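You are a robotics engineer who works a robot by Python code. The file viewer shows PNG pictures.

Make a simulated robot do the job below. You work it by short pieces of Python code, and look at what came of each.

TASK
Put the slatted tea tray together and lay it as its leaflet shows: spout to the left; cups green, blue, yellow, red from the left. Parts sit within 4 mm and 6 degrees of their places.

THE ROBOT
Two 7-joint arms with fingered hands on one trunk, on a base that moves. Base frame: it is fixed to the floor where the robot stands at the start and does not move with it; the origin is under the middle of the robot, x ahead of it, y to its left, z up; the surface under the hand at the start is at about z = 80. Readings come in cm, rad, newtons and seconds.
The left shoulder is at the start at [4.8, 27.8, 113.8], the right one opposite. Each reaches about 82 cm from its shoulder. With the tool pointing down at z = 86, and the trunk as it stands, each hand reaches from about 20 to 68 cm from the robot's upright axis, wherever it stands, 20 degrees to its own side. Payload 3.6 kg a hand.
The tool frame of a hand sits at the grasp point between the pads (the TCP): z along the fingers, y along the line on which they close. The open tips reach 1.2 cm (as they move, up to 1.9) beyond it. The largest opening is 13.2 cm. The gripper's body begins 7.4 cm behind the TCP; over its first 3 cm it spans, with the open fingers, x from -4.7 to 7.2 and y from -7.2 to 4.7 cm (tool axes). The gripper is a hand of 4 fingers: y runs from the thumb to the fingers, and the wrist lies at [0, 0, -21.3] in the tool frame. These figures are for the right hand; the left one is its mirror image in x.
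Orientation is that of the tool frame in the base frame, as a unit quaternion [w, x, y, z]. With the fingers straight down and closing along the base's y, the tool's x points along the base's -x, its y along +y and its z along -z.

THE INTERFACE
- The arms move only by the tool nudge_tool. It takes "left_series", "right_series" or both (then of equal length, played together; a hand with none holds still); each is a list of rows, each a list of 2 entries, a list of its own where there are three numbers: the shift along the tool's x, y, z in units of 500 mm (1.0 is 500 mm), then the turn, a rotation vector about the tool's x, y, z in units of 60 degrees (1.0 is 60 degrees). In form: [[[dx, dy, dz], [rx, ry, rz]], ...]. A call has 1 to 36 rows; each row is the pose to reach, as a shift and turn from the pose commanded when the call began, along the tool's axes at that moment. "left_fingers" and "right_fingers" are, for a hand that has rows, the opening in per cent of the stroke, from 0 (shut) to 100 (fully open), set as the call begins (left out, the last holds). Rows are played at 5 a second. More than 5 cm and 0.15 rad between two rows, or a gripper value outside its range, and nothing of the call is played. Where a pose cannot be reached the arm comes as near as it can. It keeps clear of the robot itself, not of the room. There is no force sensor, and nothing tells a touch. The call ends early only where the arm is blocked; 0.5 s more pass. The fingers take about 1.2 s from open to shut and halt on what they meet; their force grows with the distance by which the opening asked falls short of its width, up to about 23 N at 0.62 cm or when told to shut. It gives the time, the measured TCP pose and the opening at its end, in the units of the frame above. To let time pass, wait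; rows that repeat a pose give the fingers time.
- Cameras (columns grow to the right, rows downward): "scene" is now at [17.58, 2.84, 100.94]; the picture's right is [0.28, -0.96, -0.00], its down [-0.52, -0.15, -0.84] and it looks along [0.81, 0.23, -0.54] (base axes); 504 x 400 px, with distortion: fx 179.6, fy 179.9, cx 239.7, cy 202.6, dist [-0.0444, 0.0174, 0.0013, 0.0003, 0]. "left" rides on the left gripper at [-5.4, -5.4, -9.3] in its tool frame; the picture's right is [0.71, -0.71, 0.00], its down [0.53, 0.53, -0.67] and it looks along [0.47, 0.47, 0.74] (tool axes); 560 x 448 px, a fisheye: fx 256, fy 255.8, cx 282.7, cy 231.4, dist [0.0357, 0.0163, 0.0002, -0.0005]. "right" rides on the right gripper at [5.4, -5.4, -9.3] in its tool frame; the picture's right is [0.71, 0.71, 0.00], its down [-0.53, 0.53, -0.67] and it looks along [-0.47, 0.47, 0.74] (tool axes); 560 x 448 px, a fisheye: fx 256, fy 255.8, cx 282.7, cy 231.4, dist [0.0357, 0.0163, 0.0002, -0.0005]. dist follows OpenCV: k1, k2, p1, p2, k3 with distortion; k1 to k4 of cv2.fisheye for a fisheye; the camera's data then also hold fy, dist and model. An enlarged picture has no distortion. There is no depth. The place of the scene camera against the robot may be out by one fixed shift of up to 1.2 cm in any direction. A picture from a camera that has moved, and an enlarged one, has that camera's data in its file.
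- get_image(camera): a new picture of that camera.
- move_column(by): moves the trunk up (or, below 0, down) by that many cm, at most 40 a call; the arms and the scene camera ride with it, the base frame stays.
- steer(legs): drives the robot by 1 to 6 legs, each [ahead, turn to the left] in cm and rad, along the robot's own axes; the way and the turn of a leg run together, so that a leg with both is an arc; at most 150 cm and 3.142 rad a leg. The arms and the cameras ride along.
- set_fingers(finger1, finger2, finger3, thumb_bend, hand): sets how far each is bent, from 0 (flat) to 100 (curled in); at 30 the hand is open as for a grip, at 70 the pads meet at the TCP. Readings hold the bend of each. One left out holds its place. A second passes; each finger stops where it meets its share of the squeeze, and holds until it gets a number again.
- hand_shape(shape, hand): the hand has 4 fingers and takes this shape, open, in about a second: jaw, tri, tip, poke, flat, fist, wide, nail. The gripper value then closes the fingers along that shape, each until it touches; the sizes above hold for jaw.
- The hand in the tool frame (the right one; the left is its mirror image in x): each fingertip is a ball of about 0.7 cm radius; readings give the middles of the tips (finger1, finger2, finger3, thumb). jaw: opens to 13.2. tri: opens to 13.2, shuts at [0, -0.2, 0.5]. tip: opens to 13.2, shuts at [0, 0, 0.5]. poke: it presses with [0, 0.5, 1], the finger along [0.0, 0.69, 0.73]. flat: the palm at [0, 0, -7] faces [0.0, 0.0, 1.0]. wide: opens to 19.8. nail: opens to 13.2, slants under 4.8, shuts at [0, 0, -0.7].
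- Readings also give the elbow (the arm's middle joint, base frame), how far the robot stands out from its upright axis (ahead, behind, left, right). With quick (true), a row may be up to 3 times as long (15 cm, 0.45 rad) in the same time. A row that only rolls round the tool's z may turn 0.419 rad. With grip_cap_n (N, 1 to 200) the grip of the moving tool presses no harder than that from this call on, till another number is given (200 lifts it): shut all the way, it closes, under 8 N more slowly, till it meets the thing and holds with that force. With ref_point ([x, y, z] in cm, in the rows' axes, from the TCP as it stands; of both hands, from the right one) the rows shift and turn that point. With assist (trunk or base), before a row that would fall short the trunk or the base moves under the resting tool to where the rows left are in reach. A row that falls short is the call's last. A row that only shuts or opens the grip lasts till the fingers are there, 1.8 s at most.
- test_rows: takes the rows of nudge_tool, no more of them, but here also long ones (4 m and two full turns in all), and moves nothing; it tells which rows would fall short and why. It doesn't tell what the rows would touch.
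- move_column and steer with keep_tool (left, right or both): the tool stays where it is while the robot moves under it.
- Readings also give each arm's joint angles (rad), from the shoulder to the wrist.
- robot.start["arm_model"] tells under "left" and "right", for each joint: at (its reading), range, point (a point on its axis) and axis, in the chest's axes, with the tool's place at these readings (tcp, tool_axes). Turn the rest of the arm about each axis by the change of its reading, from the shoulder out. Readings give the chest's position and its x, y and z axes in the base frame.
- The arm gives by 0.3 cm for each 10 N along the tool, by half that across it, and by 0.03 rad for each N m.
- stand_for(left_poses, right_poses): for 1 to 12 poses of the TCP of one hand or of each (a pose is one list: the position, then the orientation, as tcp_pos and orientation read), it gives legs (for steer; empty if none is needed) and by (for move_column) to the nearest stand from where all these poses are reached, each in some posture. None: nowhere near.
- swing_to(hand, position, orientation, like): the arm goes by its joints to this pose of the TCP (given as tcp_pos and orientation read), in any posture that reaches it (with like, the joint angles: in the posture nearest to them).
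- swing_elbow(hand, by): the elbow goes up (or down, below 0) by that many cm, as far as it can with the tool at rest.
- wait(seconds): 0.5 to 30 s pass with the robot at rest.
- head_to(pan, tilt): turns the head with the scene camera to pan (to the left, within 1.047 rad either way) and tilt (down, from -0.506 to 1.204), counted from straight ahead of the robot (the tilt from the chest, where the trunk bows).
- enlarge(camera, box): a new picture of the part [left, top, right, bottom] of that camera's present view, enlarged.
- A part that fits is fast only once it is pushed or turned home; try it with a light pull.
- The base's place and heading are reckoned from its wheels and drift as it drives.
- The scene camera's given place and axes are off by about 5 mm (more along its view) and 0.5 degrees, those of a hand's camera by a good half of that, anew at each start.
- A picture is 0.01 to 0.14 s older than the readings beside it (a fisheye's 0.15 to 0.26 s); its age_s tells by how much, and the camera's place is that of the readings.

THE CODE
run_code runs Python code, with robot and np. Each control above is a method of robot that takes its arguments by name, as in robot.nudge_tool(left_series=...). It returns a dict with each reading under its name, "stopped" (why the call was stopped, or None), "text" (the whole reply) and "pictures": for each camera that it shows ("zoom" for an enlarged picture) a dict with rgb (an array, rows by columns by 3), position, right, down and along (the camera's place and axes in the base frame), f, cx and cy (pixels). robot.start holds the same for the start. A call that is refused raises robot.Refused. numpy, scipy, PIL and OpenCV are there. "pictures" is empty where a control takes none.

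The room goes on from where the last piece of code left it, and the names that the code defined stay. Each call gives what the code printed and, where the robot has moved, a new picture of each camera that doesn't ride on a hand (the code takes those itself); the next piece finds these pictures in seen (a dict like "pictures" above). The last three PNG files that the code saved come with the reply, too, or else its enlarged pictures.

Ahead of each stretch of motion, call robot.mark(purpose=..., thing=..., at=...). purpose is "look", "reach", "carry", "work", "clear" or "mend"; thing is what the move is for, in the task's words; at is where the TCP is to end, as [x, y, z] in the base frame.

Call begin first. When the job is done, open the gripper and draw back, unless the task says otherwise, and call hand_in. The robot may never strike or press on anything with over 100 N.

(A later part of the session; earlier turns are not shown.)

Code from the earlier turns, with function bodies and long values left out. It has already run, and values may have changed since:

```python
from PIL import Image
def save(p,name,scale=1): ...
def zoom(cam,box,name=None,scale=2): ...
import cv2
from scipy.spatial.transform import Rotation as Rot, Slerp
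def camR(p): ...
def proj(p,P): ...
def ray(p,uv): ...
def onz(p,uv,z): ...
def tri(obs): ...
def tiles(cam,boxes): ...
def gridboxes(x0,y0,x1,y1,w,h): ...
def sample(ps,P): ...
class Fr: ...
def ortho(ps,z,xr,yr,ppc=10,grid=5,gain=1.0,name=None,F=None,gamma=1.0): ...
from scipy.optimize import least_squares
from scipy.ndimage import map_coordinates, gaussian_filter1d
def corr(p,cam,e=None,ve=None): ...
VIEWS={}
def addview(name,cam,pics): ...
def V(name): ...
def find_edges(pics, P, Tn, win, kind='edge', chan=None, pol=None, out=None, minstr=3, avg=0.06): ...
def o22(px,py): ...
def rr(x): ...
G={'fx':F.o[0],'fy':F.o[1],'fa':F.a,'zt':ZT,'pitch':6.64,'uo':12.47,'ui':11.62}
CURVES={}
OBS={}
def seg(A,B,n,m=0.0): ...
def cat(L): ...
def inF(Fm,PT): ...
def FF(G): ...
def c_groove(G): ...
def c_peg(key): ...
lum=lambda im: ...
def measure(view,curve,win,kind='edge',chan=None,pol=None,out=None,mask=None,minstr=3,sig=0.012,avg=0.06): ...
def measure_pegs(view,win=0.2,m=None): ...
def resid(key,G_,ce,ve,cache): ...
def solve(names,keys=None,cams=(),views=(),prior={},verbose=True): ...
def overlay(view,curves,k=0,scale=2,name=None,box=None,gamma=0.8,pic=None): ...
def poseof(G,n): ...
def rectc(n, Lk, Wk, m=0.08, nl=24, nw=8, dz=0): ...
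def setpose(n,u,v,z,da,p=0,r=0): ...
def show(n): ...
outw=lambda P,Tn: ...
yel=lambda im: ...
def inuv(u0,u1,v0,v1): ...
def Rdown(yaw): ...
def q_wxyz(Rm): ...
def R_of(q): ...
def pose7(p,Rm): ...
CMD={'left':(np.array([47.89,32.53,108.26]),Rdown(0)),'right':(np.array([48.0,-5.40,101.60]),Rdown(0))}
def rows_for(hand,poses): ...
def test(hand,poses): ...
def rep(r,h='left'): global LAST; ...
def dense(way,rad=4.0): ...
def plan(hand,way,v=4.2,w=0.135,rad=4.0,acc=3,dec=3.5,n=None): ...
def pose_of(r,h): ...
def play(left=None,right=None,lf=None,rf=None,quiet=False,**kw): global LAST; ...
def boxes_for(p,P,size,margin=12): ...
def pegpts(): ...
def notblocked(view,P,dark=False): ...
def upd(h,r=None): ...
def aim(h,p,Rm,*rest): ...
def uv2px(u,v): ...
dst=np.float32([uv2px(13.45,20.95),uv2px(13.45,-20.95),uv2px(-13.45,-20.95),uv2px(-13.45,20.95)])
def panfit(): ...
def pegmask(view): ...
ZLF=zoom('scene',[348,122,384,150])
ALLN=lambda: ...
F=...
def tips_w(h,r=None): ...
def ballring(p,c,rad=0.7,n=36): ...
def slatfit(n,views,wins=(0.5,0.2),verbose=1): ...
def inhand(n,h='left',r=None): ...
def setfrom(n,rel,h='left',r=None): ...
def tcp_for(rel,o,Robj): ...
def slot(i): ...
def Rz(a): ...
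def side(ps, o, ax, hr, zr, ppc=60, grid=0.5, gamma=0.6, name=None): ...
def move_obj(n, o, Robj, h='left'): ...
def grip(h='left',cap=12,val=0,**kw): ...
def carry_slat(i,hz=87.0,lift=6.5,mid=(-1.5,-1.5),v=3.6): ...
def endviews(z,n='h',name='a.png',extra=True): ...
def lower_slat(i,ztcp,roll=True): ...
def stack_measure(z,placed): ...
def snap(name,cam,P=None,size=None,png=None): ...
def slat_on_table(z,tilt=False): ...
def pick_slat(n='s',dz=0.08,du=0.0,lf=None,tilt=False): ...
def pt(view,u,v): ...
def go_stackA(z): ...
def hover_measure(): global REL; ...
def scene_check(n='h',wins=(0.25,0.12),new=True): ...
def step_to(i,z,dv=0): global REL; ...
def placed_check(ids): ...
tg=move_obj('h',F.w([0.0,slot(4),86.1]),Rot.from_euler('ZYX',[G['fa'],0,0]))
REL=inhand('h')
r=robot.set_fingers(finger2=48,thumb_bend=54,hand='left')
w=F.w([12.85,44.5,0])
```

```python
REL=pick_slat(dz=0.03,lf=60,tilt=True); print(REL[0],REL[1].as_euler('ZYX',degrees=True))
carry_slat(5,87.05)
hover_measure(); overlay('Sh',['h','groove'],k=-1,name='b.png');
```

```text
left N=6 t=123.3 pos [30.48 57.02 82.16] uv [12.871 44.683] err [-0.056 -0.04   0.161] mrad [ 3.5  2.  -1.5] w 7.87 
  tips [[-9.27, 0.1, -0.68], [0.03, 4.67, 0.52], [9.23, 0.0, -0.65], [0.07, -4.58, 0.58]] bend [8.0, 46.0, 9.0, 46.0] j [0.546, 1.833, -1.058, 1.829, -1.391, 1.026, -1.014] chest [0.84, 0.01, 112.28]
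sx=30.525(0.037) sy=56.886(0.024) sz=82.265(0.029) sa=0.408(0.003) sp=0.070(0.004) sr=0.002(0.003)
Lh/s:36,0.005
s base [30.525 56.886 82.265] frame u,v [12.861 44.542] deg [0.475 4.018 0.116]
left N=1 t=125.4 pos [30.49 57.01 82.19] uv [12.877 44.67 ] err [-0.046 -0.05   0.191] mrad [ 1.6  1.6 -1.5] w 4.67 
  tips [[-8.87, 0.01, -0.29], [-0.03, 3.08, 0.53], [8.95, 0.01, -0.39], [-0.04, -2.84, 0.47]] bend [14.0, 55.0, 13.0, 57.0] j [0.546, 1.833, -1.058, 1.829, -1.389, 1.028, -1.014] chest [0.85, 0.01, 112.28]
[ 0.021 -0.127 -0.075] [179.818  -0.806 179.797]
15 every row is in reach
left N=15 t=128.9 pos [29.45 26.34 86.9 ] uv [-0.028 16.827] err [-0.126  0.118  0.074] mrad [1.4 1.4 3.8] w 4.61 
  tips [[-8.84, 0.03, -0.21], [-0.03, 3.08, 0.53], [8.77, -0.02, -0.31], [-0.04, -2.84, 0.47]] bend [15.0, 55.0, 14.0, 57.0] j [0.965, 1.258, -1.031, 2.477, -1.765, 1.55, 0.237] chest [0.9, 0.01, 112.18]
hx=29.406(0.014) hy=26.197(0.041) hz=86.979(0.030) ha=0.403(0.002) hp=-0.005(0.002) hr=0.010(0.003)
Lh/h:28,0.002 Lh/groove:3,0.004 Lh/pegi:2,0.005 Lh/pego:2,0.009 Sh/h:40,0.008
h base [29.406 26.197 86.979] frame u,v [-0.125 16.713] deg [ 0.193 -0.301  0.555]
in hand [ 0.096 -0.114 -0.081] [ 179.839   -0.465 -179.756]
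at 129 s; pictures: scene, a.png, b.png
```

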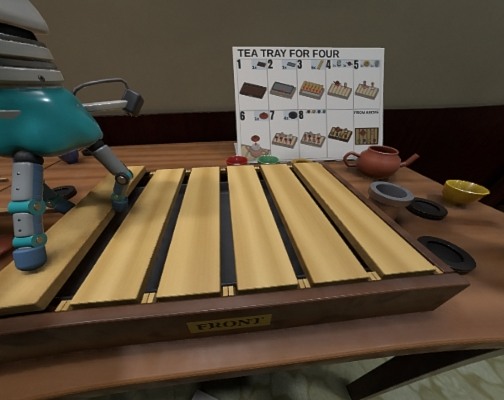

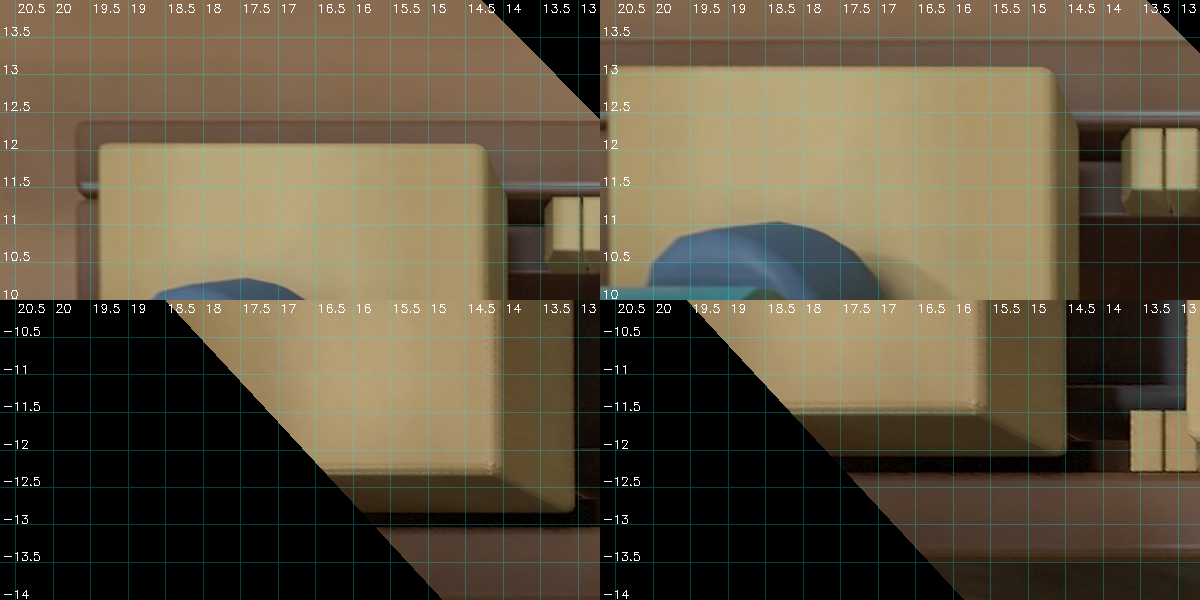

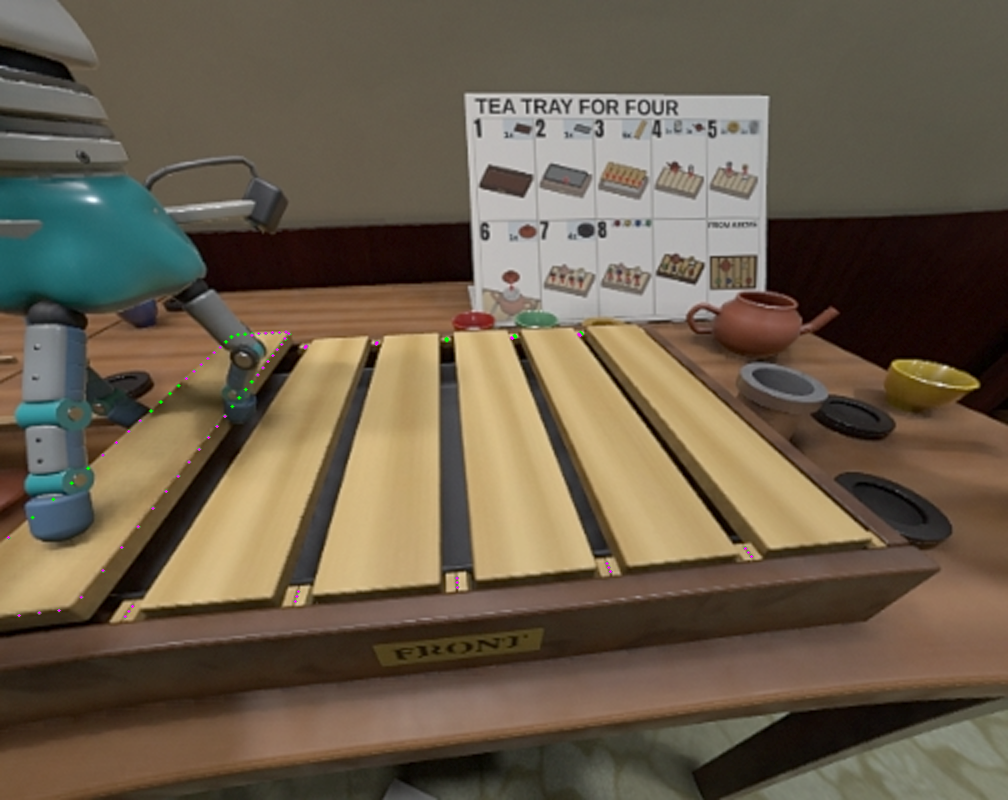

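```python
tg=move_obj('h',F.w([-0.02,slot(5)-0.0,86.38]),Rot.from_euler('ZYX',[G['fa'],0,np.radians(3)]))
play(left=plan('left',[(np.r_[tg[0][:2],CMD['left'][0][2]-0.03],tg[1],0.05),tg],v=0.22,w=0.03)); setfrom('h',REL); scene_check(); endviews(G['hz']); REL=inhand('h')
```

```text
left N=8 t=131.0 pos [29.7  26.12 86.4 ] uv [ 0.117 16.527] err [-0.055  0.054  0.169] mrad [-2.4  7.  -2.7] w 4.6 
  tips [[-8.61, 0.04, -0.13], [-0.03, 3.08, 0.53], [8.92, -0.03, -0.32], [-0.04, -2.84, 0.47]] bend [16.0, 55.0, 14.0, 57.0] j [0.984, 1.211, -1.058, 2.445, -1.759, 1.597, 0.239] chest [0.89, -0.0, 112.18]
hx=29.580(0.013) hy=26.094(0.038) hz=86.382(0.028) ha=0.389(0.002) hp=0.011(0.002) hr=0.071(0.003)
Lh/h:28,0.003 Lh/groove:3,0.004 Lh/pegi:2,0.005 Lh/pego:2,0.005 Sh/h:44,0.012
h base [29.58  26.094 86.382] frame u,v [-0.003 16.55 ] deg [-0.661  0.637  4.068]
at 131 s; pictures: scene, a.png
```

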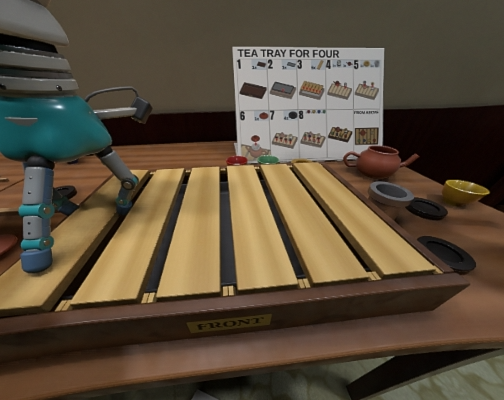

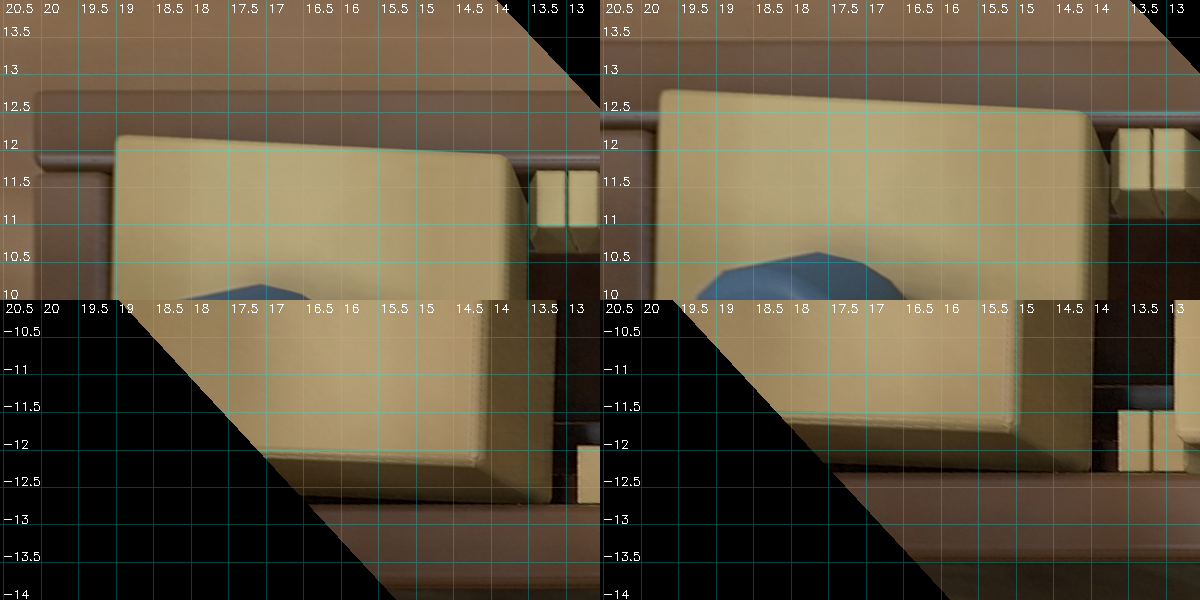

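```python
tg=move_obj('h',F.w([0.0,slot(5)-0.07,86.33]),Rot.from_euler('ZYX',[G['fa']-np.radians(0.1),np.radians(0.2),np.radians(3.8)]))
play(left=plan('left',[tg],v=0.22,w=0.02)); setfrom('h',REL); scene_check(); REL=inhand('h')
l=F.l([G['hx'],G['hy'],0])
if abs(l[1]-slot(5))<0.15 and abs(np.degrees(G['ha']-G['fa']))<0.5:
    robot.mark(purpose="clear",thing="slat",at=list(F.w([0,16.5,92])))
    r=robot.set_fingers(finger2=50,thumb_bend=54,hand='left'); rep(r)
    setpose('h',0,slot(5),86.0,0); scene_check()
endviews(G['hz'])
```

```text
left N=3 t=131.8 pos [29.68 25.96 86.34] uv [ 0.036 16.388] err [-0.126  0.005  0.16 ] mrad [ 1.3  3.9 -2.6] w 4.6 
  tips [[-8.52, 0.04, 0.02], [-0.03, 3.08, 0.53], [8.76, 0.09, -0.3], [-0.04, -2.84, 0.47]] bend [16.0, 55.0, 14.0, 57.0] j [0.981, 1.206, -1.059, 2.45, -1.775, 1.595, 0.258] chest [0.91, -0.0, 112.17]
hx=29.602(0.013) hy=26.005(0.039) hz=86.173(0.030) ha=0.399(0.002) hp=0.002(0.002) hr=0.065(0.004)
Lh/h:32,0.005 Lh/groove:3,0.011 Lh/pegi:2,0.003 Lh/pego:2,0.007 Sh/h:44,0.025
h base [29.602 26.005 86.173] frame u,v [-0.018 16.46 ] deg [-0.055  0.111  3.743]
t 133.1 stopped None left [29.74, 25.9, 86.5] [0.003, -0.199, 0.98, 0.021] w 7.14 bend [22.0, 49.0, 19.0, 56.0] 
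 tips [[-8.05, -0.01, 0.24], [-0.06, 4.07, 0.54], [8.43, 0.06, 0.03], [-0.02, -3.15, 0.54]] 
 j [0.983, 1.21, -1.056, 2.454, -1.773, 1.593, 0.258] chest [0.89, -0.02, 112.17] base [0.04, 0.31, 0.0]
hx=29.628(0.024) hy=26.009(0.061) hz=85.954(0.044) ha=0.399(0.003) hp=-0.004(0.003) hr=0.011(0.004)
Lh/h:31,0.002 Lh/groove:3,0.006 Sh/h:45,0.019
h base [29.628 26.009 85.954] frame u,v [ 0.007 16.453] deg [-0.066 -0.254  0.655]
at 133 s; pictures: scene, a.png
```

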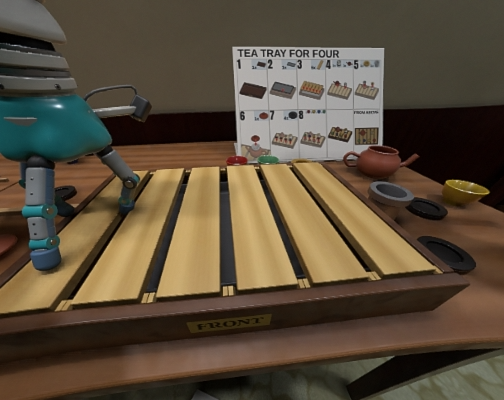

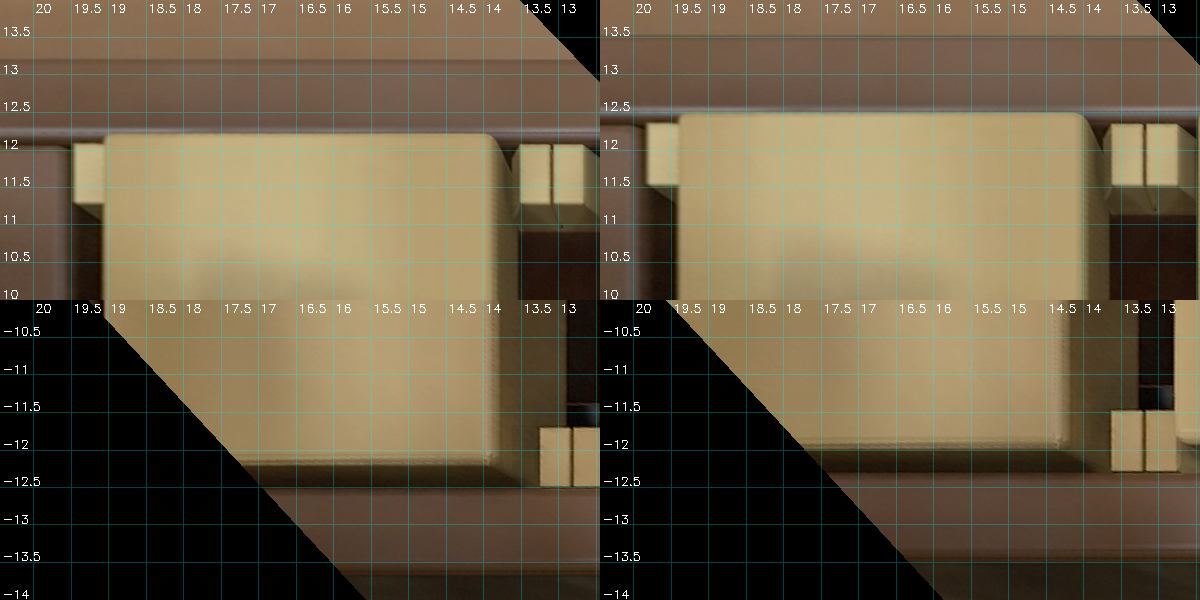

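```python
def circ(n,rk,dz=0,N=40):
    def fn(G):
        t=np.linspace(0,2*np.pi,N,endpoint=False); c=np.array([G[n+'x'],G[n+'y'],G[n+'z']+(G[dz] if isinstance(dz,str) else dz)])
        return c+G[rk]*np.stack([np.cos(t),np.sin(t),0*t],1),np.stack([-np.sin(t),np.cos(t),0*t],1)
    return fn
def setc(n,u,v,z):
    w=F.w([u,v,z]); G.update({n+'x':w[0],n+'y':w[1],n+'z':z})
def showc(n):
    p=np.array([G[n+'x'],G[n+'y'],G[n+'z']]); print(n,'base',p,'uv',F.l(p)[:2])
def unz(view,u,v,z0,z):
    c=V(view)[0]['position']; P=F.w([u,v,z0]); return F.l(c+(P-c)*(z-c[2])/(z0-c[2]))
G.update(potR=2.95,infR=2.95,infr=2.1,strR=2.95,strr=1.85,cupR=2.5,coR=2.75,cor=1.75,pitR=2.65)
init={'pot':unz('R4',20.2,-35.9,84,86.8),'inf':unz('R4',2.85,-25.4,84,85.2),'str':unz('R4',18.7,-21.0,84,82.3),'yel':unz('R4',4.0,-43.85,84,84.1),
 'cA':unz('R4',1.2,-36.9,84,81.3),'cB':unz('R4',-7.4,-30.3,84,81.3),'pit':unz('R4',-9.85,-41.0,84,88.6),'grn':unz('R0',19.75,-10.75,84,84.1),'red':unz('R0',20.25,-3.4,84,84.1)}
RK={'pot':'potR','inf':'infR','str':'strR','yel':'cupR','grn':'cupR','red':'cupR','blu':'cupR','cA':'coR','cB':'coR','cC':'coR','cD':'coR','pit':'pitR'}
for n,p in init.items(): setc(n,*p); CURVES[n]=circ(n,RK[n])
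for n,k in(('inf','infr'),('str','strr'),('cA','cor'),('cB','cor')): CURVES[n+'_i']=circ(n,k)
def crops(items,ppc=30,half=4.5,name='a.png',cols=5):
    ims=[]
    for v,n in items:
        l=F.l([G[n+'x'],G[n+'y'],0]); im=ortho(V(v),G[n+'z'],(l[0]-half,l[0]+half),(l[1]-half,l[1]+half),ppc,grid=0,F=F,gamma=0.6)
        for c in(n,n+'_i'):
            if c in CURVES:
                for q in F.l(CURVES[c](G)[0]): cv2.circle(im,(int(((l[1]+half-q[1])*ppc-0.5)*8),int(((l[0]+half-q[0])*ppc-0.5)*8)),7,(0,255,0),-1,cv2.LINE_AA,3)
        cv2.putText(im,v+' '+n,(3,14),0,0.5,(255,255,255),1); ims.append(im)
    while len(ims)%cols: ims.append(np.zeros_like(ims[0]))
    Image.fromarray(np.vstack([np.hstack(ims[i:i+cols]) for i in range(0,len(ims),cols)])).save(name)
snap('S5','scene',np.vstack([CURVES[n](G)[0] for n in('pot','inf','yel','cA','cB','grn','red')]+[pegpts()]+[F.w([[16,-46,86],[18,-29,85]])]))
measure_pegs('S5',0.2); solve([],keys=[k for k in OBS if k[0]=='S5'],views=['S5'])
items=[('R4',n) for n in('pot','inf','str','yel','cA','cB','pit')]+[('R0',n) for n in('inf','str','yel','cA','grn','red')]+[('S1',n) for n in('pot','inf','yel','cA','cB','pit')]+[('S5','pot')]
crops(items,ppc=27)
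```

```text
S5/groove:30,0.002 S5/pegi:20,0.001 S5/pego:20,0.003
at 133 s; pictures: a.png
```

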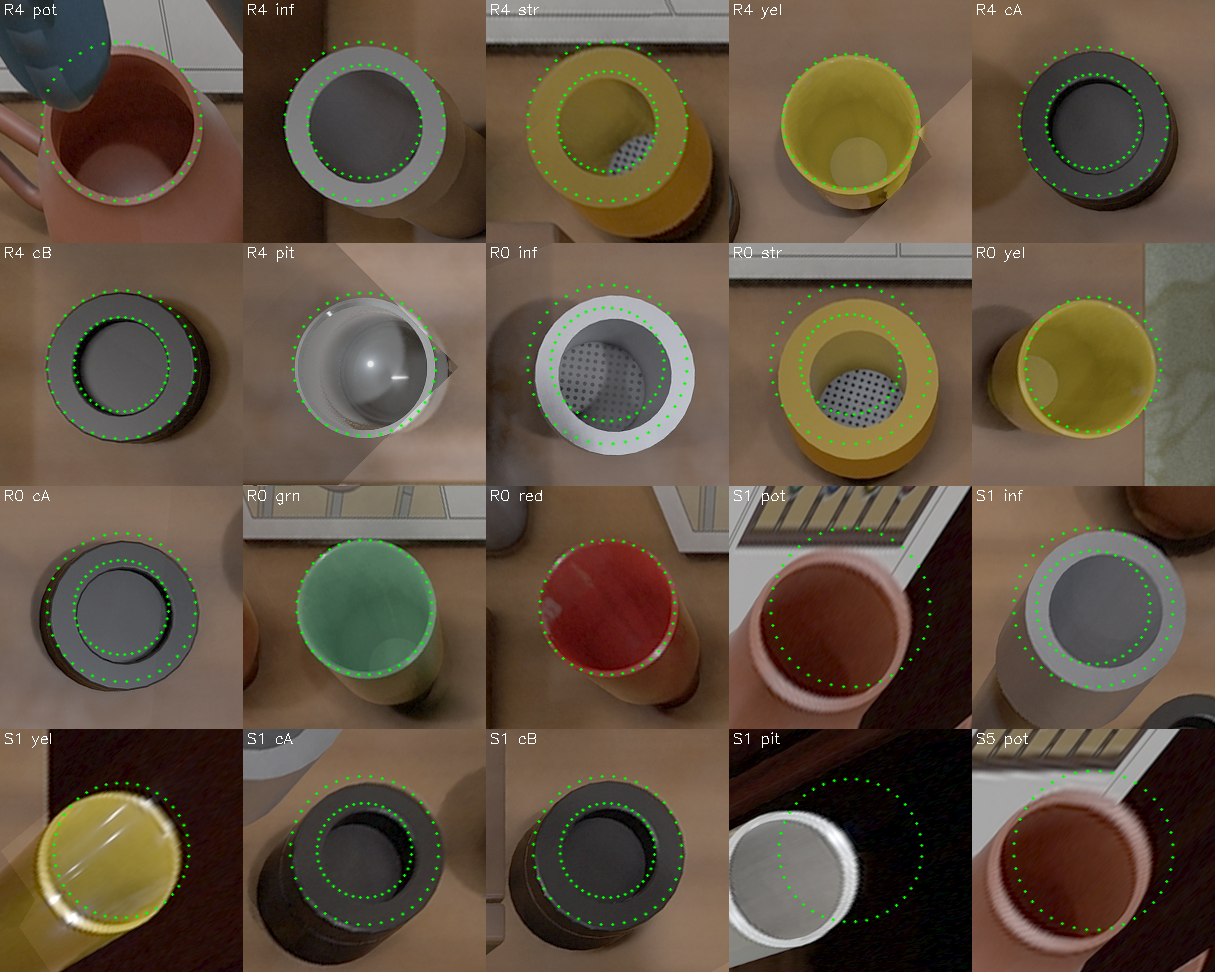

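```python
def hough(view,n,radii,rng=0.8,z=None,ppc=30,scales=(0.97,0.985,1,1.015,1.03)):
    z=G[n+'z'] if z is None else z; l=F.l([G[n+'x'],G[n+'y'],0]); half=max(radii)+rng+0.6
    im=ortho(V(view),z,(l[0]-half,l[0]+half),(l[1]-half,l[1]+half),ppc,grid=0,F=F,gamma=0.6).astype(np.float32)
    im=cv2.GaussianBlur(im,(0,0),1.2); gx=cv2.Sobel(im,cv2.CV_32F,1,0)/8; gy=cv2.Sobel(im,cv2.CV_32F,0,1)/8
    t=np.linspace(0,2*np.pi,72,endpoint=False); best=None; c0=half*ppc-0.5; k=int(rng*ppc)
    d=np.arange(-k,k+1); DX,DY=np.meshgrid(d,d)
    for s in scales:
        sc=0
        for r in radii:
            for a in t:
                x=int(round(c0+r*s*ppc*np.cos(a))); y=int(round(c0+r*s*ppc*np.sin(a)))
                g=gx[y-k:y+k+1,x-k:x+k+1]*np.cos(a)+gy[y-k:y+k+1,x-k:x+k+1]*np.sin(a)
                sc=sc+np.minimum(np.sqrt((g**2).mean(-1)),6)
        j=np.unravel_index(np.argmax(sc),sc.shape)
        if best is None or sc[j]>best[0]: best=(sc[j],DX[j],DY[j],s)
    return F.w([l[0]-best[2]/ppc,l[1]-best[1]/ppc,z]),best[3],best[0]/72/len(radii)
def radout(n): return lambda P,Tn: np.cross(Tn,[0,0,1])
def meas_circ(view,n,win=0.12,rng=0.8,minstr=2,sig=0.03):
    # find the circle in this view alone, then collect its edge points
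    radii=[G[RK[n]]]+([G[RI[n]]] if n in RI else [])
    c,s,q=hough(view,n,radii,rng); keep=dict(G); cam=V(view)[0]['position']
    c=cam+(c-cam)/s; G.update({n+'x':c[0],n+'y':c[1],n+'z':c[2]})
    measure(view,n,win,'edge',minstr=minstr,sig=sig)
    if n in RI: measure(view,n+'_i',win,'edge',minstr=minstr,sig=sig)
    G.update(keep); return np.round(F.l(c),2),s,round(float(q),1)
RI={'inf':'infr','str':'strr','cA':'cor','cB':'cor','cC':'cor','cD':'cor'}
for n,z,uv in(('pot',86.5,(20.1,-35.9)),('yel',83.9,(3.9,-43.85)),('pit',87.7,(-9.95,-41.0))): setc(n,*unz('R4',*uv,84,z))
G['potR']=2.97; G['cupR']=2.55; G['pitR']=2.72
for v,n in items+[('S5','inf'),('S5','cA'),('S5','yel')]: print(v,n,meas_circ(v,n))
print(measure_pegs('R4',0.25))
CN=[n+k for n in init for k in'xyz']+['potR','infR','infr','strR','strr','cupR','coR','cor','pitR']
PERM=lambda: [k for k in OBS if k[0] not in('Lh','Sh','tmp')]
ALLV=['S2','L0','R0','L1','L4','S4','R4','S1','S5']
solve(ALLN()+CN,keys=[k for k in PERM() if k[1] in CURVES and k[1]!='A'],cams=('left','right','scene'),views=ALLV,prior={'grnz':(83.9,0.05),'redz':(83.9,0.05)},verbose=2); F=FF(G)
for n in init: showc(n)
for v in ALLV: print(v,VIEWS[v]['ve'][:3]*1000,VIEWS[v]['ve'][3:])
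crops(items,ppc=27)
```

```text
R4 pot (array([ 16.69, -37.1 ,  86.85]), 1.015, 4.6)
R4 inf (array([  2.01, -26.4 ,  85.2 ]), 1, 6.0)
R4 str (array([ 20.39, -19.31,  82.3 ]), 1, 5.0)
R4 yel (array([  3.7 , -43.88,  84.29]), 1.015, 5.9)
R4 cA (array([  2.29, -35.93,  81.3 ]), 1, 5.4)
R4 cB (array([ -7.12, -28.56,  81.3 ]), 1, 5.8)
R4 pit (array([-10.15, -41.8 ,  87.7 ]), 1, 5.9)
R0 inf (array([  1.87, -26.7 ,  84.81]), 0.985, 6.0)
R0 str (array([ 20.05, -19.65,  82.3 ]), 1, 5.6)
R0 yel (array([  3.74, -43.45,  84.3 ]), 1.015, 6.0)
R0 cA (array([  2.16, -36.03,  81.3 ]), 1, 5.9)
R0 grn (array([ 19.35, -11.03,  84.49]), 1.015, 6.0)
R0 red (array([20.95, -2.85, 83.27]), 0.97, 5.0)
S1 pot (array([ 18.41, -38.04,  86.08]), 0.97, 5.5)
S1 inf (array([  2.08, -26.83,  85.2 ]), 1, 5.9)
S1 yel (array([  3.08, -42.78,  84.37]), 1.03, 6.0)
S1 cA (array([  1.81, -35.61,  81.58]), 1.015, 4.7)
S1 cB (array([ -7.43, -28.38,  81.58]), 1.015, 4.9)
S1 pit (array([-10.32, -41.59,  87.88]), 1.015, 6.0)
S5 pot (array([ 18.32, -38.29,  86.07]), 0.97, 5.6)
S5 inf (array([  1.72, -26.51,  85.42]), 1.015, 5.8)
S5 cA (array([  1.9 , -35.57,  81.58]), 1.015, 4.2)
S5 yel (array([  3.17, -42.6 ,  84.38]), 1.03, 6.0)
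(array([1, 1, 0, 0, 0, 0, 0, 0, 1, 1]), 22)
fx=36.061(0.040) fy=10.903(0.041) fa=0.400(0.001) zt=85.894(0.073) pitch=6.583(0.008) uo=12.252(0.014) ui=11.453(0.013) panx=60.666(0.032) pany=43.509(0.037) panz=83.141(0.075) pana=1.971(0.001) panL=36.342(0.051) panW=20.101(0.029) B3x=48.535(0.026) B3y=33.306(0.027) B3z=84.157(0.073) B3a=1.971(0.001) slL=24.282(0.029) slW=5.123(0.009) zfl=81.650(0.074) vi=19.715(0.024) pn2x=35.986(0.048) pn2y=10.788(0.044) pn2z=84.145(0.076) pn2a=1.975(0.002) potx=65.941(0.066) poty=-16.534(0.060) potz=86.916(0.073) infx=48.056(0.059) infy=-12.860(0.054) infz=85.708(0.072) strx=61.966(0.048) stry=0.564(0.045) strz=82.924(0.074) yelx=56.634(0.075) yely=-27.911(0.068) yelz=84.220(0.073) cAx=52.045(0.068) cAy=-21.354(0.061) cAz=81.686(0.073) cBx=40.551(0.067) cBy=-18.240(0.061) cBz=81.694(0.073) pitx=42.935(0.079) pity=-31.570(0.072) pitz=88.107(0.074) grnx=58.551(0.054) grny=8.837(0.063) grnz=84.034(0.046) redx=56.386(0.049) redy=16.340(0.083) redz=83.735(0.046) potR=2.934(0.008) infR=2.931(0.005) infr=2.080(0.004) strR=2.930(0.006) strr=1.782(0.005) cupR=2.590(0.005) coR=2.749(0.004) cor=1.758(0.004) pitR=2.696(0.006)
left [0.324 1.118 3.612] [-0.117  0.369 -0.278] sd [0.704 1.039 1.088] [0.029 0.055 0.061]
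right [ 0.714 -0.291  4.785] [0.071 0.591 0.393] sd [0.678 0.944 1.078] [0.071 0.067 0.082]
scene [-2.265 -9.485  1.51 ] [-0.388 -0.115  0.02   0.699 -0.455  0.277] sd [0.427 1.099 0.812] [0.041 0.256 0.18  0.075 0.083 0.314]
S2/groove:21,0.002 S2/pegi:14,0.006 S2/pego:14,0.007 L0/groove:27,0.004 L0/pegi:17,0.013 L0/pego:18,0.005 R0/groove:24,0.003 R0/pegi:16,0.002 R0/pego:16,0.006 L0/pan:58,0.006 S2/pan:44,0.003 L0/B3:64,0.005 S2/B3:40,0.005 R0/B3:12,0.008 L1/pan:5,0.013 L1/B3:17,0.006 S2/floorL:14,0.008 S2/floorB:20,0.008 L0/floorL:11,0.009 L0/floorF:21,0.005 R0/floorL:12,0.014 R0/floorB:15,0.012 R0/floorF:24,0.004 S4/groove:30,0.002 S4/pegi:20,0.008 S4/pego:20,0.004 L4/B3:57,0.004 S4/B3:33,0.008 S4/pn2:64,0.005 L4/groove:12,0.003 L4/pegi:8,0.008 L4/pego:8,0.004 S5/groove:30,0.002 S5/pegi:20,0.003 S5/pego:20,0.004 R4/pot:33,0.045 R4/inf:40,0.005 R4/inf_i:40,0.002 R4/str:40,0.007 R4/str_i:40,0.008 R4/yel:40,0.009 R4/cA:40,0.021 R4/cA_i:40,0.020 R4/cB:40,0.018 R4/cB_i:40,0.016 R4/pit:40,0.011 R0/inf:40,0.004 R0/inf_i:40,0.002 R0/str:40,0.004 R0/str_i:39,0.003 R0/yel:40,0.024 R0/cA:40,0.019 R0/cA_i:40,0.017 R0/grn:40,0.019 R0/red:40,0.056 S1/pot:40,0.037 S1/inf:40,0.003 S1/inf_i:40,0.004 S1/yel:40,0.013 S1/cA:40,0.012 S1/cA_i:28,0.027 S1/cB:40,0.014 S1/cB_i:28,0.010 S1/pit:40,0.018 S5/pot:40,0.032 S5/inf:40,0.003 S5/inf_i:40,0.003 S5/cA:31,0.014 S5/cA_i:26,0.023 S5/yel:40,0.008 R4/groove:6,0.006 R4/pegi:8,0.020 R4/pego:8,0.002
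pot base [ 65.941 -16.534  86.916] uv [ 16.838 -36.907]
inf base [ 48.056 -12.86   85.708] uv [  1.795 -26.559]
str base [61.966  0.564 82.924] uv [ 19.835 -19.61 ]
yel base [ 56.634 -27.911  84.22 ] uv [  3.836 -43.762]
cA base [ 52.045 -21.354  81.686] uv [  2.162 -35.935]
cB base [ 40.551 -18.24   81.694] uv [ -7.212 -28.592]
pit base [ 42.935 -31.57   88.107] uv [-10.207 -41.797]
grn base [58.551  8.837 84.034] uv [ 19.91 -10.66]
red base [56.386 16.34  83.735] uv [20.838 -2.906]
S2 [ 0.308 -0.572  0.085] [ 0.005 -0.008  0.001]
L0 [-0.181 -0.266  0.493] [-0.022  0.003  0.005]
R0 [-0.163 -0.63   0.706] [ 0.001  0.032 -0.015]
L1 [ 0.509  0.279 -0.103] [ 0.034 -0.038  0.038]
L4 [-0.318  0.021 -0.28 ] [-0.014  0.042 -0.047]
S4 [ 0.041  0.138 -0.268] [ 0.     0.01  -0.001]
R4 [ 0.184  0.622 -0.559] [ 0.    -0.021  0.022]
S1 [-0.439  0.255  0.267] [-0.003 -0.011  0.005]
S5 [ 0.067  0.085 -0.069] [-0.004  0.008 -0.005]
at 133 s; pictures: a.png
```

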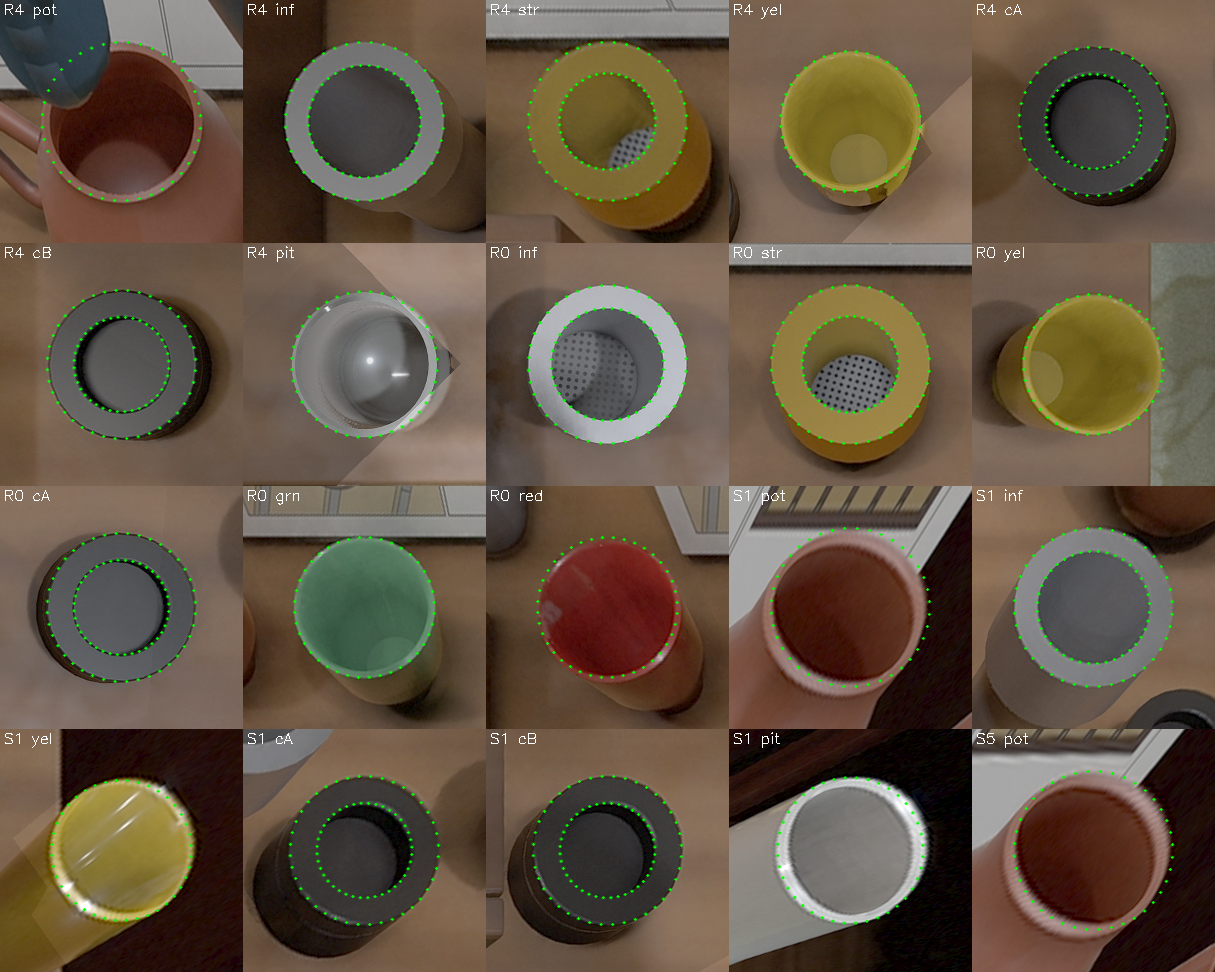

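```python
for k in(('R0','red'),('R0','grn')): OBS.pop(k)
CN=[n+k for n in init if n not in('grn','red') for k in'xyz']+['potR','infR','infr','strR','strr','cupR','coR','cor','pitR']
KEYS=lambda: [k for k in PERM() if k[1] in CURVES and k[1]!='A']
solve(ALLN()+CN,keys=KEYS(),cams=('left','right','scene'),views=ALLV,prior={'zt':(85.55,0.005)},verbose=1); F=FF(G)
for n in('grn','red'):
    setc(n,*unz('R0',*{'grn':(19.7,-10.8),'red':(20.2,-3.45)}[n],84,G['yelz']))
    for win in(0.2,0.1):
        measure('R0',n,win,'edge',minstr=2,sig=0.03); solve([n+'x',n+'y'],keys=[('R0',n)],verbose=0)
for n in init: showc(n)
# leaflet
ZLF3=zoom('scene',[348,122,384,150])
def rectify_leaf(p,corners,ppc=26):
    Hm=cv2.getPerspectiveTransform(np.float32(corners),dst); return cv2.warpPerspective(p['rgb'],Hm,(46*ppc,31*ppc),flags=cv2.INTER_CUBIC),Hm
save(ZLF,'a.png',2); save(ZLF3,'b.png',2)
```

```text
fx=36.048(0.040) fy=10.899(0.040) fa=0.400(0.001) zt=85.550(0.005) pitch=6.586(0.008) uo=12.257(0.014) ui=11.458(0.013) panx=60.667(0.032) pany=43.514(0.037) panz=82.796(0.019) pana=1.971(0.001) panL=36.355(0.051) panW=20.108(0.029) B3x=48.530(0.026) B3y=33.309(0.027) B3z=83.812(0.009) B3a=1.971(0.001) slL=24.292(0.029) slW=5.125(0.009) zfl=81.304(0.010) vi=19.723(0.024) pn2x=35.972(0.048) pn2y=10.783(0.044) pn2z=83.800(0.021) pn2a=1.975(0.002) potx=65.944(0.066) poty=-16.555(0.060) potz=86.572(0.016) infx=48.047(0.059) infy=-12.876(0.054) infz=85.363(0.011) strx=61.967(0.048) stry=0.555(0.044) strz=82.574(0.023) yelx=56.631(0.075) yely=-27.939(0.068) yelz=83.875(0.016) cAx=52.038(0.068) cAy=-21.377(0.061) cAz=81.339(0.015) cBx=40.536(0.067) cBy=-18.259(0.061) cBz=81.347(0.015) pitx=42.919(0.080) pity=-31.597(0.072) pitz=87.765(0.018) potR=2.936(0.008) infR=2.933(0.005) infr=2.081(0.004) strR=2.932(0.006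) strr=1.783(0.005) cupR=2.594(0.005) coR=2.751(0.004) cor=1.760(0.004) pitR=2.698(0.006)
left [0.356 1.    3.717] [-0.118  0.146 -0.03 ] sd [0.704 1.039 1.088] [0.029 0.029 0.033]
right [ 0.952 -0.422  4.805] [0.072 0.361 0.618] sd [0.681 0.944 1.078] [0.071 0.043 0.065]
scene [-2.237 -9.353  1.568] [-0.388 -0.047  0.071  0.674 -0.461  0.025] sd [0.427 1.099 0.811] [0.041 0.255 0.179 0.075 0.082 0.311]

pot base [ 65.944 -16.555  86.572] uv [ 16.852 -36.926]
inf base [ 48.047 -12.876  85.363] uv [  1.798 -26.571]
str base [61.967  0.555 82.574] uv [ 19.849 -19.617]
yel base [ 56.631 -27.939  83.875] uv [  3.842 -43.787]
cA base [ 52.038 -21.377  81.339] uv [  2.166 -35.955]
cB base [ 40.536 -18.259  81.347] uv [ -7.216 -28.605]
pit base [ 42.919 -31.597  87.765] uv [-10.212 -41.819]
grn base [58.443  8.701 83.875] uv [ 19.773 -10.742]
red base [56.05  15.739 83.875] uv [20.308 -3.328]
at 133 s; pictures: a.png, b.png
```

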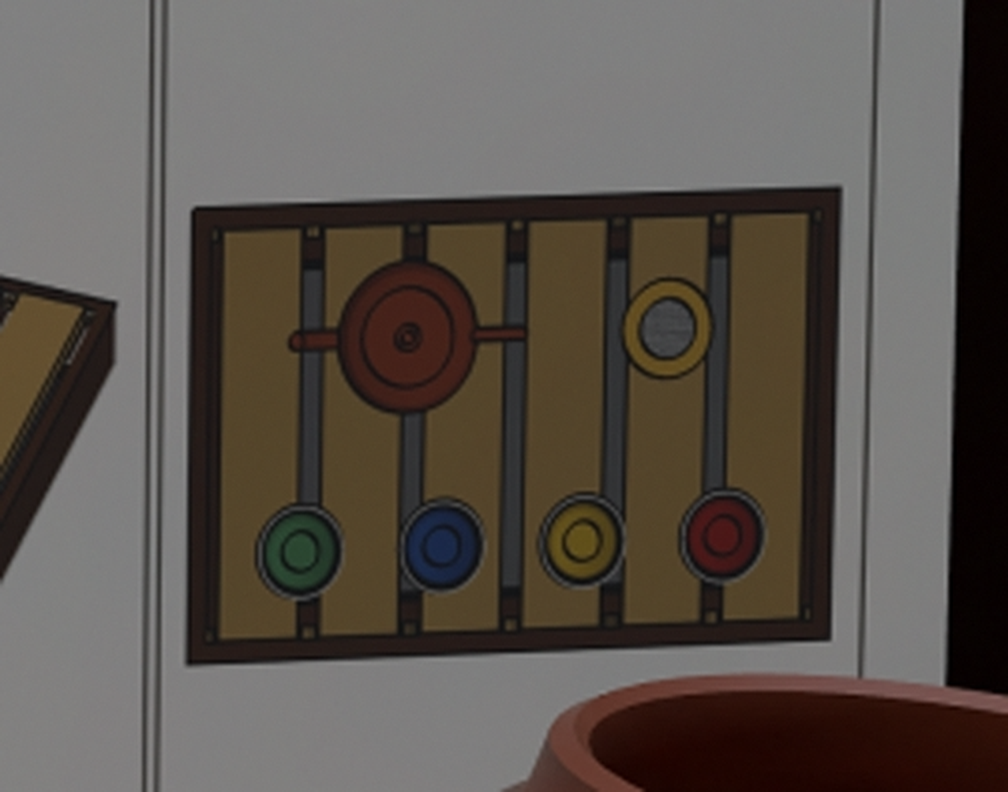

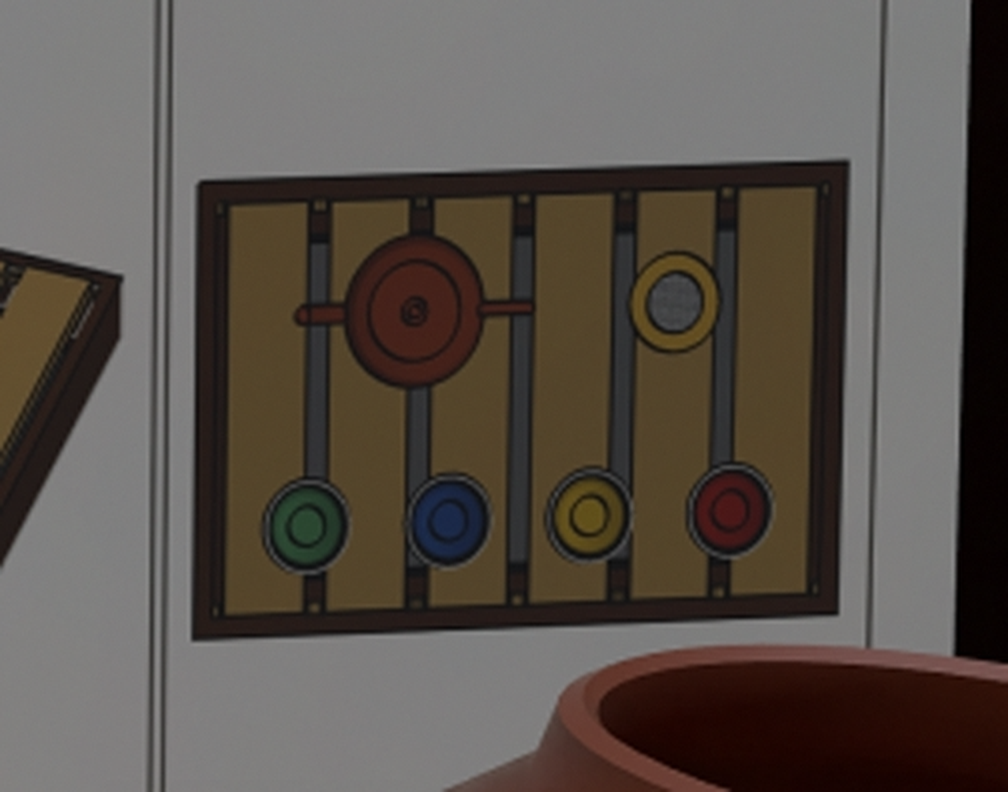

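```python
def leaf_fit(p,corners):
    g=p['rgb'].astype(np.float32).max(2)
    uvc=np.float32([[13.52,20.98],[13.52,-20.98],[-13.52,-20.98],[-13.52,20.98]])
    H=cv2.getPerspectiveTransform(uvc,(np.float32(corners)+0.5)/2-0.5)
    ap=lambda H,Q: (lambda q:q[:,:2]/q[:,2:])(np.c_[Q,np.ones(len(Q))]@H.T)
    def ridge(H,Q,Nn,w=0.3):
        s=np.linspace(-w,w,41); out=[]
        for q,n in zip(Q,Nn):
            t=np.array([-n[1],n[0]]); pr=0
            for a in(-0.1,0,0.1):
                uv=ap(H,q+s[:,None]*n+a*t); pr=pr+map_coordinates(g,[uv[:,1],uv[:,0]],order=3,prefilter=False)
            j=np.argmin(pr); j=min(max(j,1),39); d=pr[j-1]-2*pr[j]+pr[j+1]
            out.append(s[j]+(0.5*(pr[j-1]-pr[j+1])/d*(s[1]-s[0]) if d>0 else 0))
        return np.clip(out,-w,w)
    Q=[];Nn=[];K=[]
    for i in range(6):
        for sg in(1,-1):
            for u in(-10.8,-3,-1.5,0,10.8): Q.append([u,slot(i)+sg*2.56]);Nn.append([0,sg]);K.append(0)
            for dv in(-1.5,0,1.5): Q.append([sg*12.15,slot(i)+dv]);Nn.append([sg,0]);K.append(1)
    Q=np.array(Q,float);Nn=np.array(Nn,float);K=np.array(K)
    for it in range(4):
        o=ridge(H,Q,Nn); M=ap(H,Q+o[:,None]*Nn)
        def fn(x):
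            Hi=np.linalg.inv(np.r_[x[:8],1].reshape(3,3)); return ((ap(Hi,M)-Q)*Nn).sum(1)-np.where(K==0,x[8],0.05)
        s=least_squares(fn,np.r_[(H/H[2,2]).ravel()[:8],0],loss='soft_l1',f_scale=0.03,x_scale='jac'); H=np.r_[s.x[:8],1].reshape(3,3)
    print('res',np.median(np.abs(s.fun)),'edge offset',s.x[8],'outer',ap(np.linalg.inv(H),(np.array(corners)+0.5)/2-0.5).ravel())
    t=np.linspace(0,2*np.pi,36,endpoint=False); D=np.c_[np.cos(t),np.sin(t)]; res={}
    for n,c,r in(('lid',(5.4,7.0),2.95),('pot',(5.4,7),4.55),('str',(5.45,-9.85),2.95),('str_i',(5.45,-9.85),1.8),('g',(-7.05,13.7),1.2),('b',(-7.05,4.55),1.2),('y',(-7.05,-4.55),1.2),('r',(-7.05,-13.7),1.2)):
        c=np.array(c)
        for it in range(3):
            o=ridge(H,c+r*D,D,0.25); x=least_squares(lambda x:D@x[:2]+x[2]-o,np.zeros(3),loss='soft_l1',f_scale=0.03).x; c=c+x[:2]; r+=x[2]
        res[n]=np.round(np.r_[c,r],2)
    print(res); return H
H1=leaf_fit(ZLF,[[193,208],[841,186],[831,640],[186,665]])
H2=leaf_fit(ZLF3,[[199,181],[849,160],[838,614],[192,641]])
H3=leaf_fit(VIEWS['S0']['pics'][5],[[201,184],[790,162],[801,572],[213,598]])
```

```text
res 0.02256080349808951 edge offset 0.14229995757314695 outer [ 13.389  20.912  13.51  -21.038 -13.433 -21.149 -13.453  21.004]
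{'lid': array([5.44, 6.99, 2.93]), 'pot': array([5.43, 6.96, 4.4 ]), 'str': array([ 5.44, -9.9 ,  2.96]), 'str_i': array([ 5.45, -9.9 ,  1.74]), 'g': array([-6.97, 13.72,  1.17]), 'b': array([-6.96,  4.54,  1.17]), 'y': array([-6.95, -4.63,  1.18]), 'r': array([ -6.94, -13.83,   1.17])}
res 0.029152385240911995 edge offset 0.13632006293404383 outer [ 13.419  20.857  13.482 -21.063 -13.387 -21.089 -13.475  21.02 ]
{'lid': array([5.45, 6.97, 2.92]), 'pot': array([5.44, 6.94, 4.39]), 'str': array([ 5.45, -9.9 ,  2.96]), 'str_i': array([ 5.45, -9.9 ,  1.74]), 'g': array([-6.94, 13.72,  1.17]), 'b': array([-6.94,  4.54,  1.17]), 'y': array([-6.95, -4.61,  1.17]), 'r': array([ -6.94, -13.81,   1.17])}
res 0.027803275543962516 edge offset 0.1390776004044307 outer [ 13.395  20.866  13.443 -21.04  -13.385 -21.094 -13.361  20.926]
{'lid': array([5.43, 6.97, 2.93]), 'pot': array([5.41, 6.93, 4.39]), 'str': array([ 5.42, -9.89,  2.96]), 'str_i': array([ 5.43, -9.9 ,  1.73]), 'g': array([-6.94, 13.69,  1.17]), 'b': array([-6.95,  4.52,  1.17]), 'y': array([-6.94, -4.63,  1.17]), 'r': array([ -6.94, -13.83,   1.17])}
at 133 s; pictures: none, as the robot has not moved
```

```python
TG={'pot':(5.46,7.0),'pit':(5.46,-9.85),'grn':(-6.97,13.76),'blu':(-6.97,4.58),'yel':(-6.97,-4.58),'red':(-6.97,-13.76)}
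snap('S6','scene',F.w([[32,43.5,82],[42,43,81],[14.7,33.7,81]]),size=(84,66)); VIEWS['S6']['ve']=VIEWS['S5']['ve'].copy()
ims=[ortho(V(v),z,(26,48),(34,52),20,grid=1,F=F,gamma=0.6) for v,z in(('S4',81.34),('S3',81.34),('S2',83.87))]
ims2=[ortho(V(v),81.34,(-4,18),(24,42),20,grid=1,F=F,gamma=0.6) for v in('L0','S2','L4')]
Image.fromarray(np.vstack([np.hstack(ims),np.hstack(ims2)])).save('a.png')
p=VIEWS['L4']['full']; im=Image.fromarray(p['rgb']).crop((0,300,200,448)).resize((800,592),Image.LANCZOS); im.save('b.png')
```

```text
at 133 s; pictures: a.png, b.png
```

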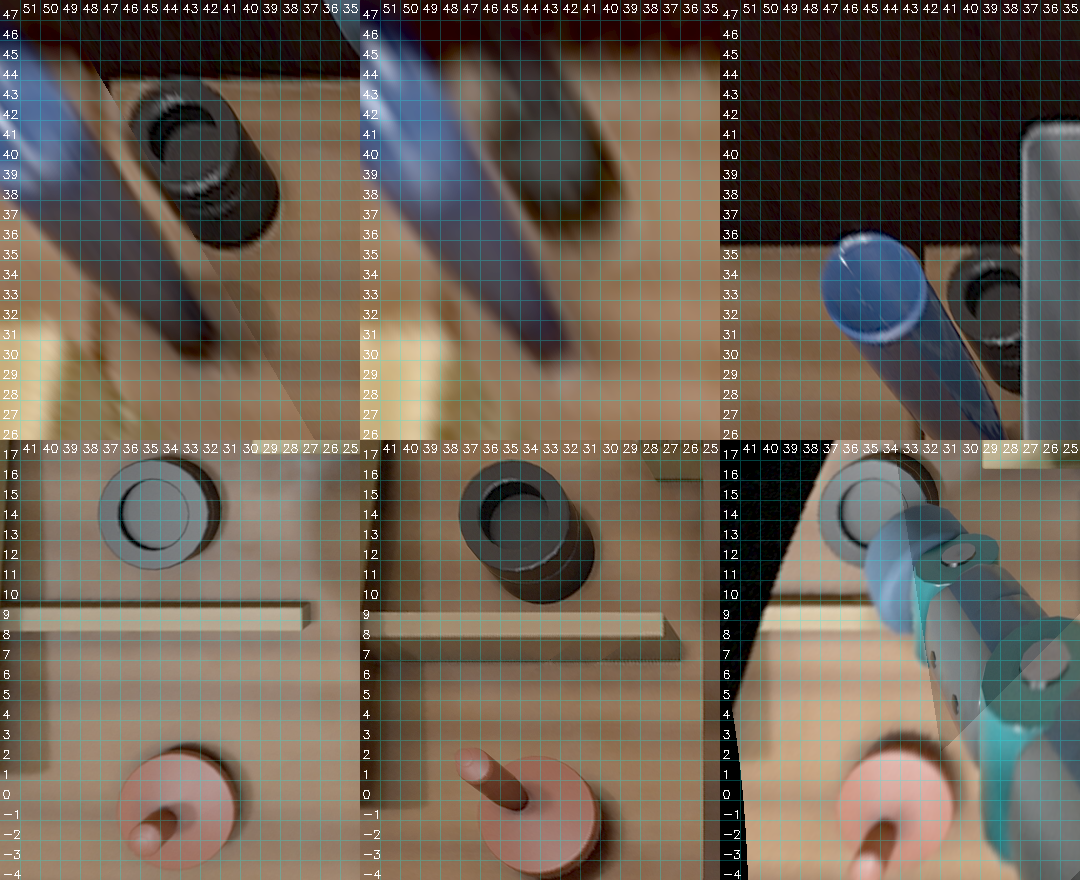

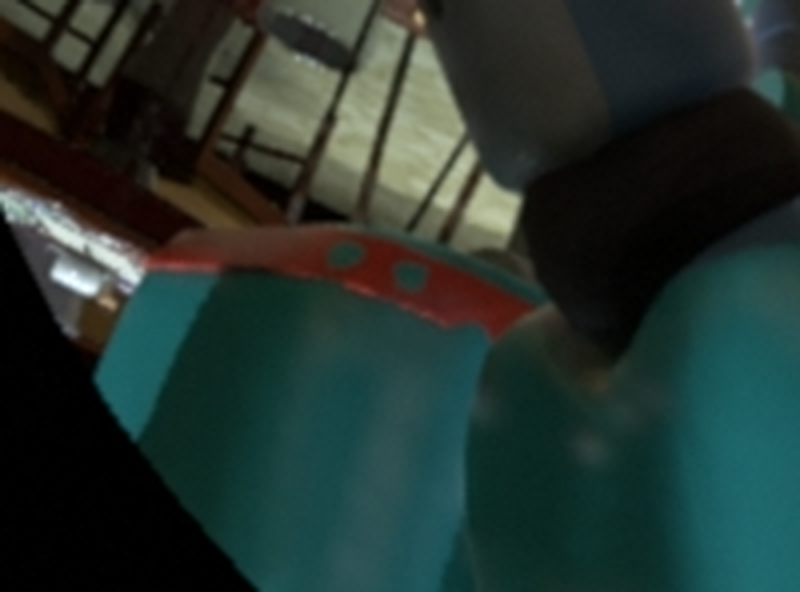

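```python
snap('Lt','left',png='a.png'); snap('Rt','right')
a_=zoom('right',[440,200,560,400],'b.png')
L4f=corr(VIEWS['L4']['full'],'left'); L1f=corr(VIEWS['L1']['full'],'left')
print(tri([(L4f,(86.5,363.5)),(L1f,(496.5,391.5))]),tri([(L4f,(102,368.5)),(L1f,(509,386.5))]),tri([(L4f,(86.5,363.5)),(L1f,(509,386.5))]))
for uv in[(37,365),(45,358),(70,357),(100,358),(135,373)]:
    d=ray(L4f,uv); o=L4f['position']; print(uv,[o+d*((x-o[0])/d[0]) for x in(0,12)])
```

```text
(array([ 9.949, 19.608, 92.568]), [0.02, 0.02]) (array([11.894, 17.676, 92.607]), [0.15, 0.15]) (array([ 1.795, 14.425, 91.404]), [1.16, 1.16])
(37, 365) [array([ 0.   , 23.494, 95.188]), array([12.   , 27.445, 96.557])]
(45, 358) [array([ 0.   , 22.69 , 93.418]), array([12.   , 26.829, 95.202])]
(70, 357) [array([ 0.   , 18.341, 90.958]), array([12.   , 23.501, 93.32 ])]
(100, 358) [array([ 0.   , 12.218, 88.157]), array([12.   , 18.816, 91.177])]
(135, 373) [array([-0.   ,  2.587, 87.484]), array([12.   , 11.445, 90.662])]
at 133 s; pictures: a.png, b.png
```

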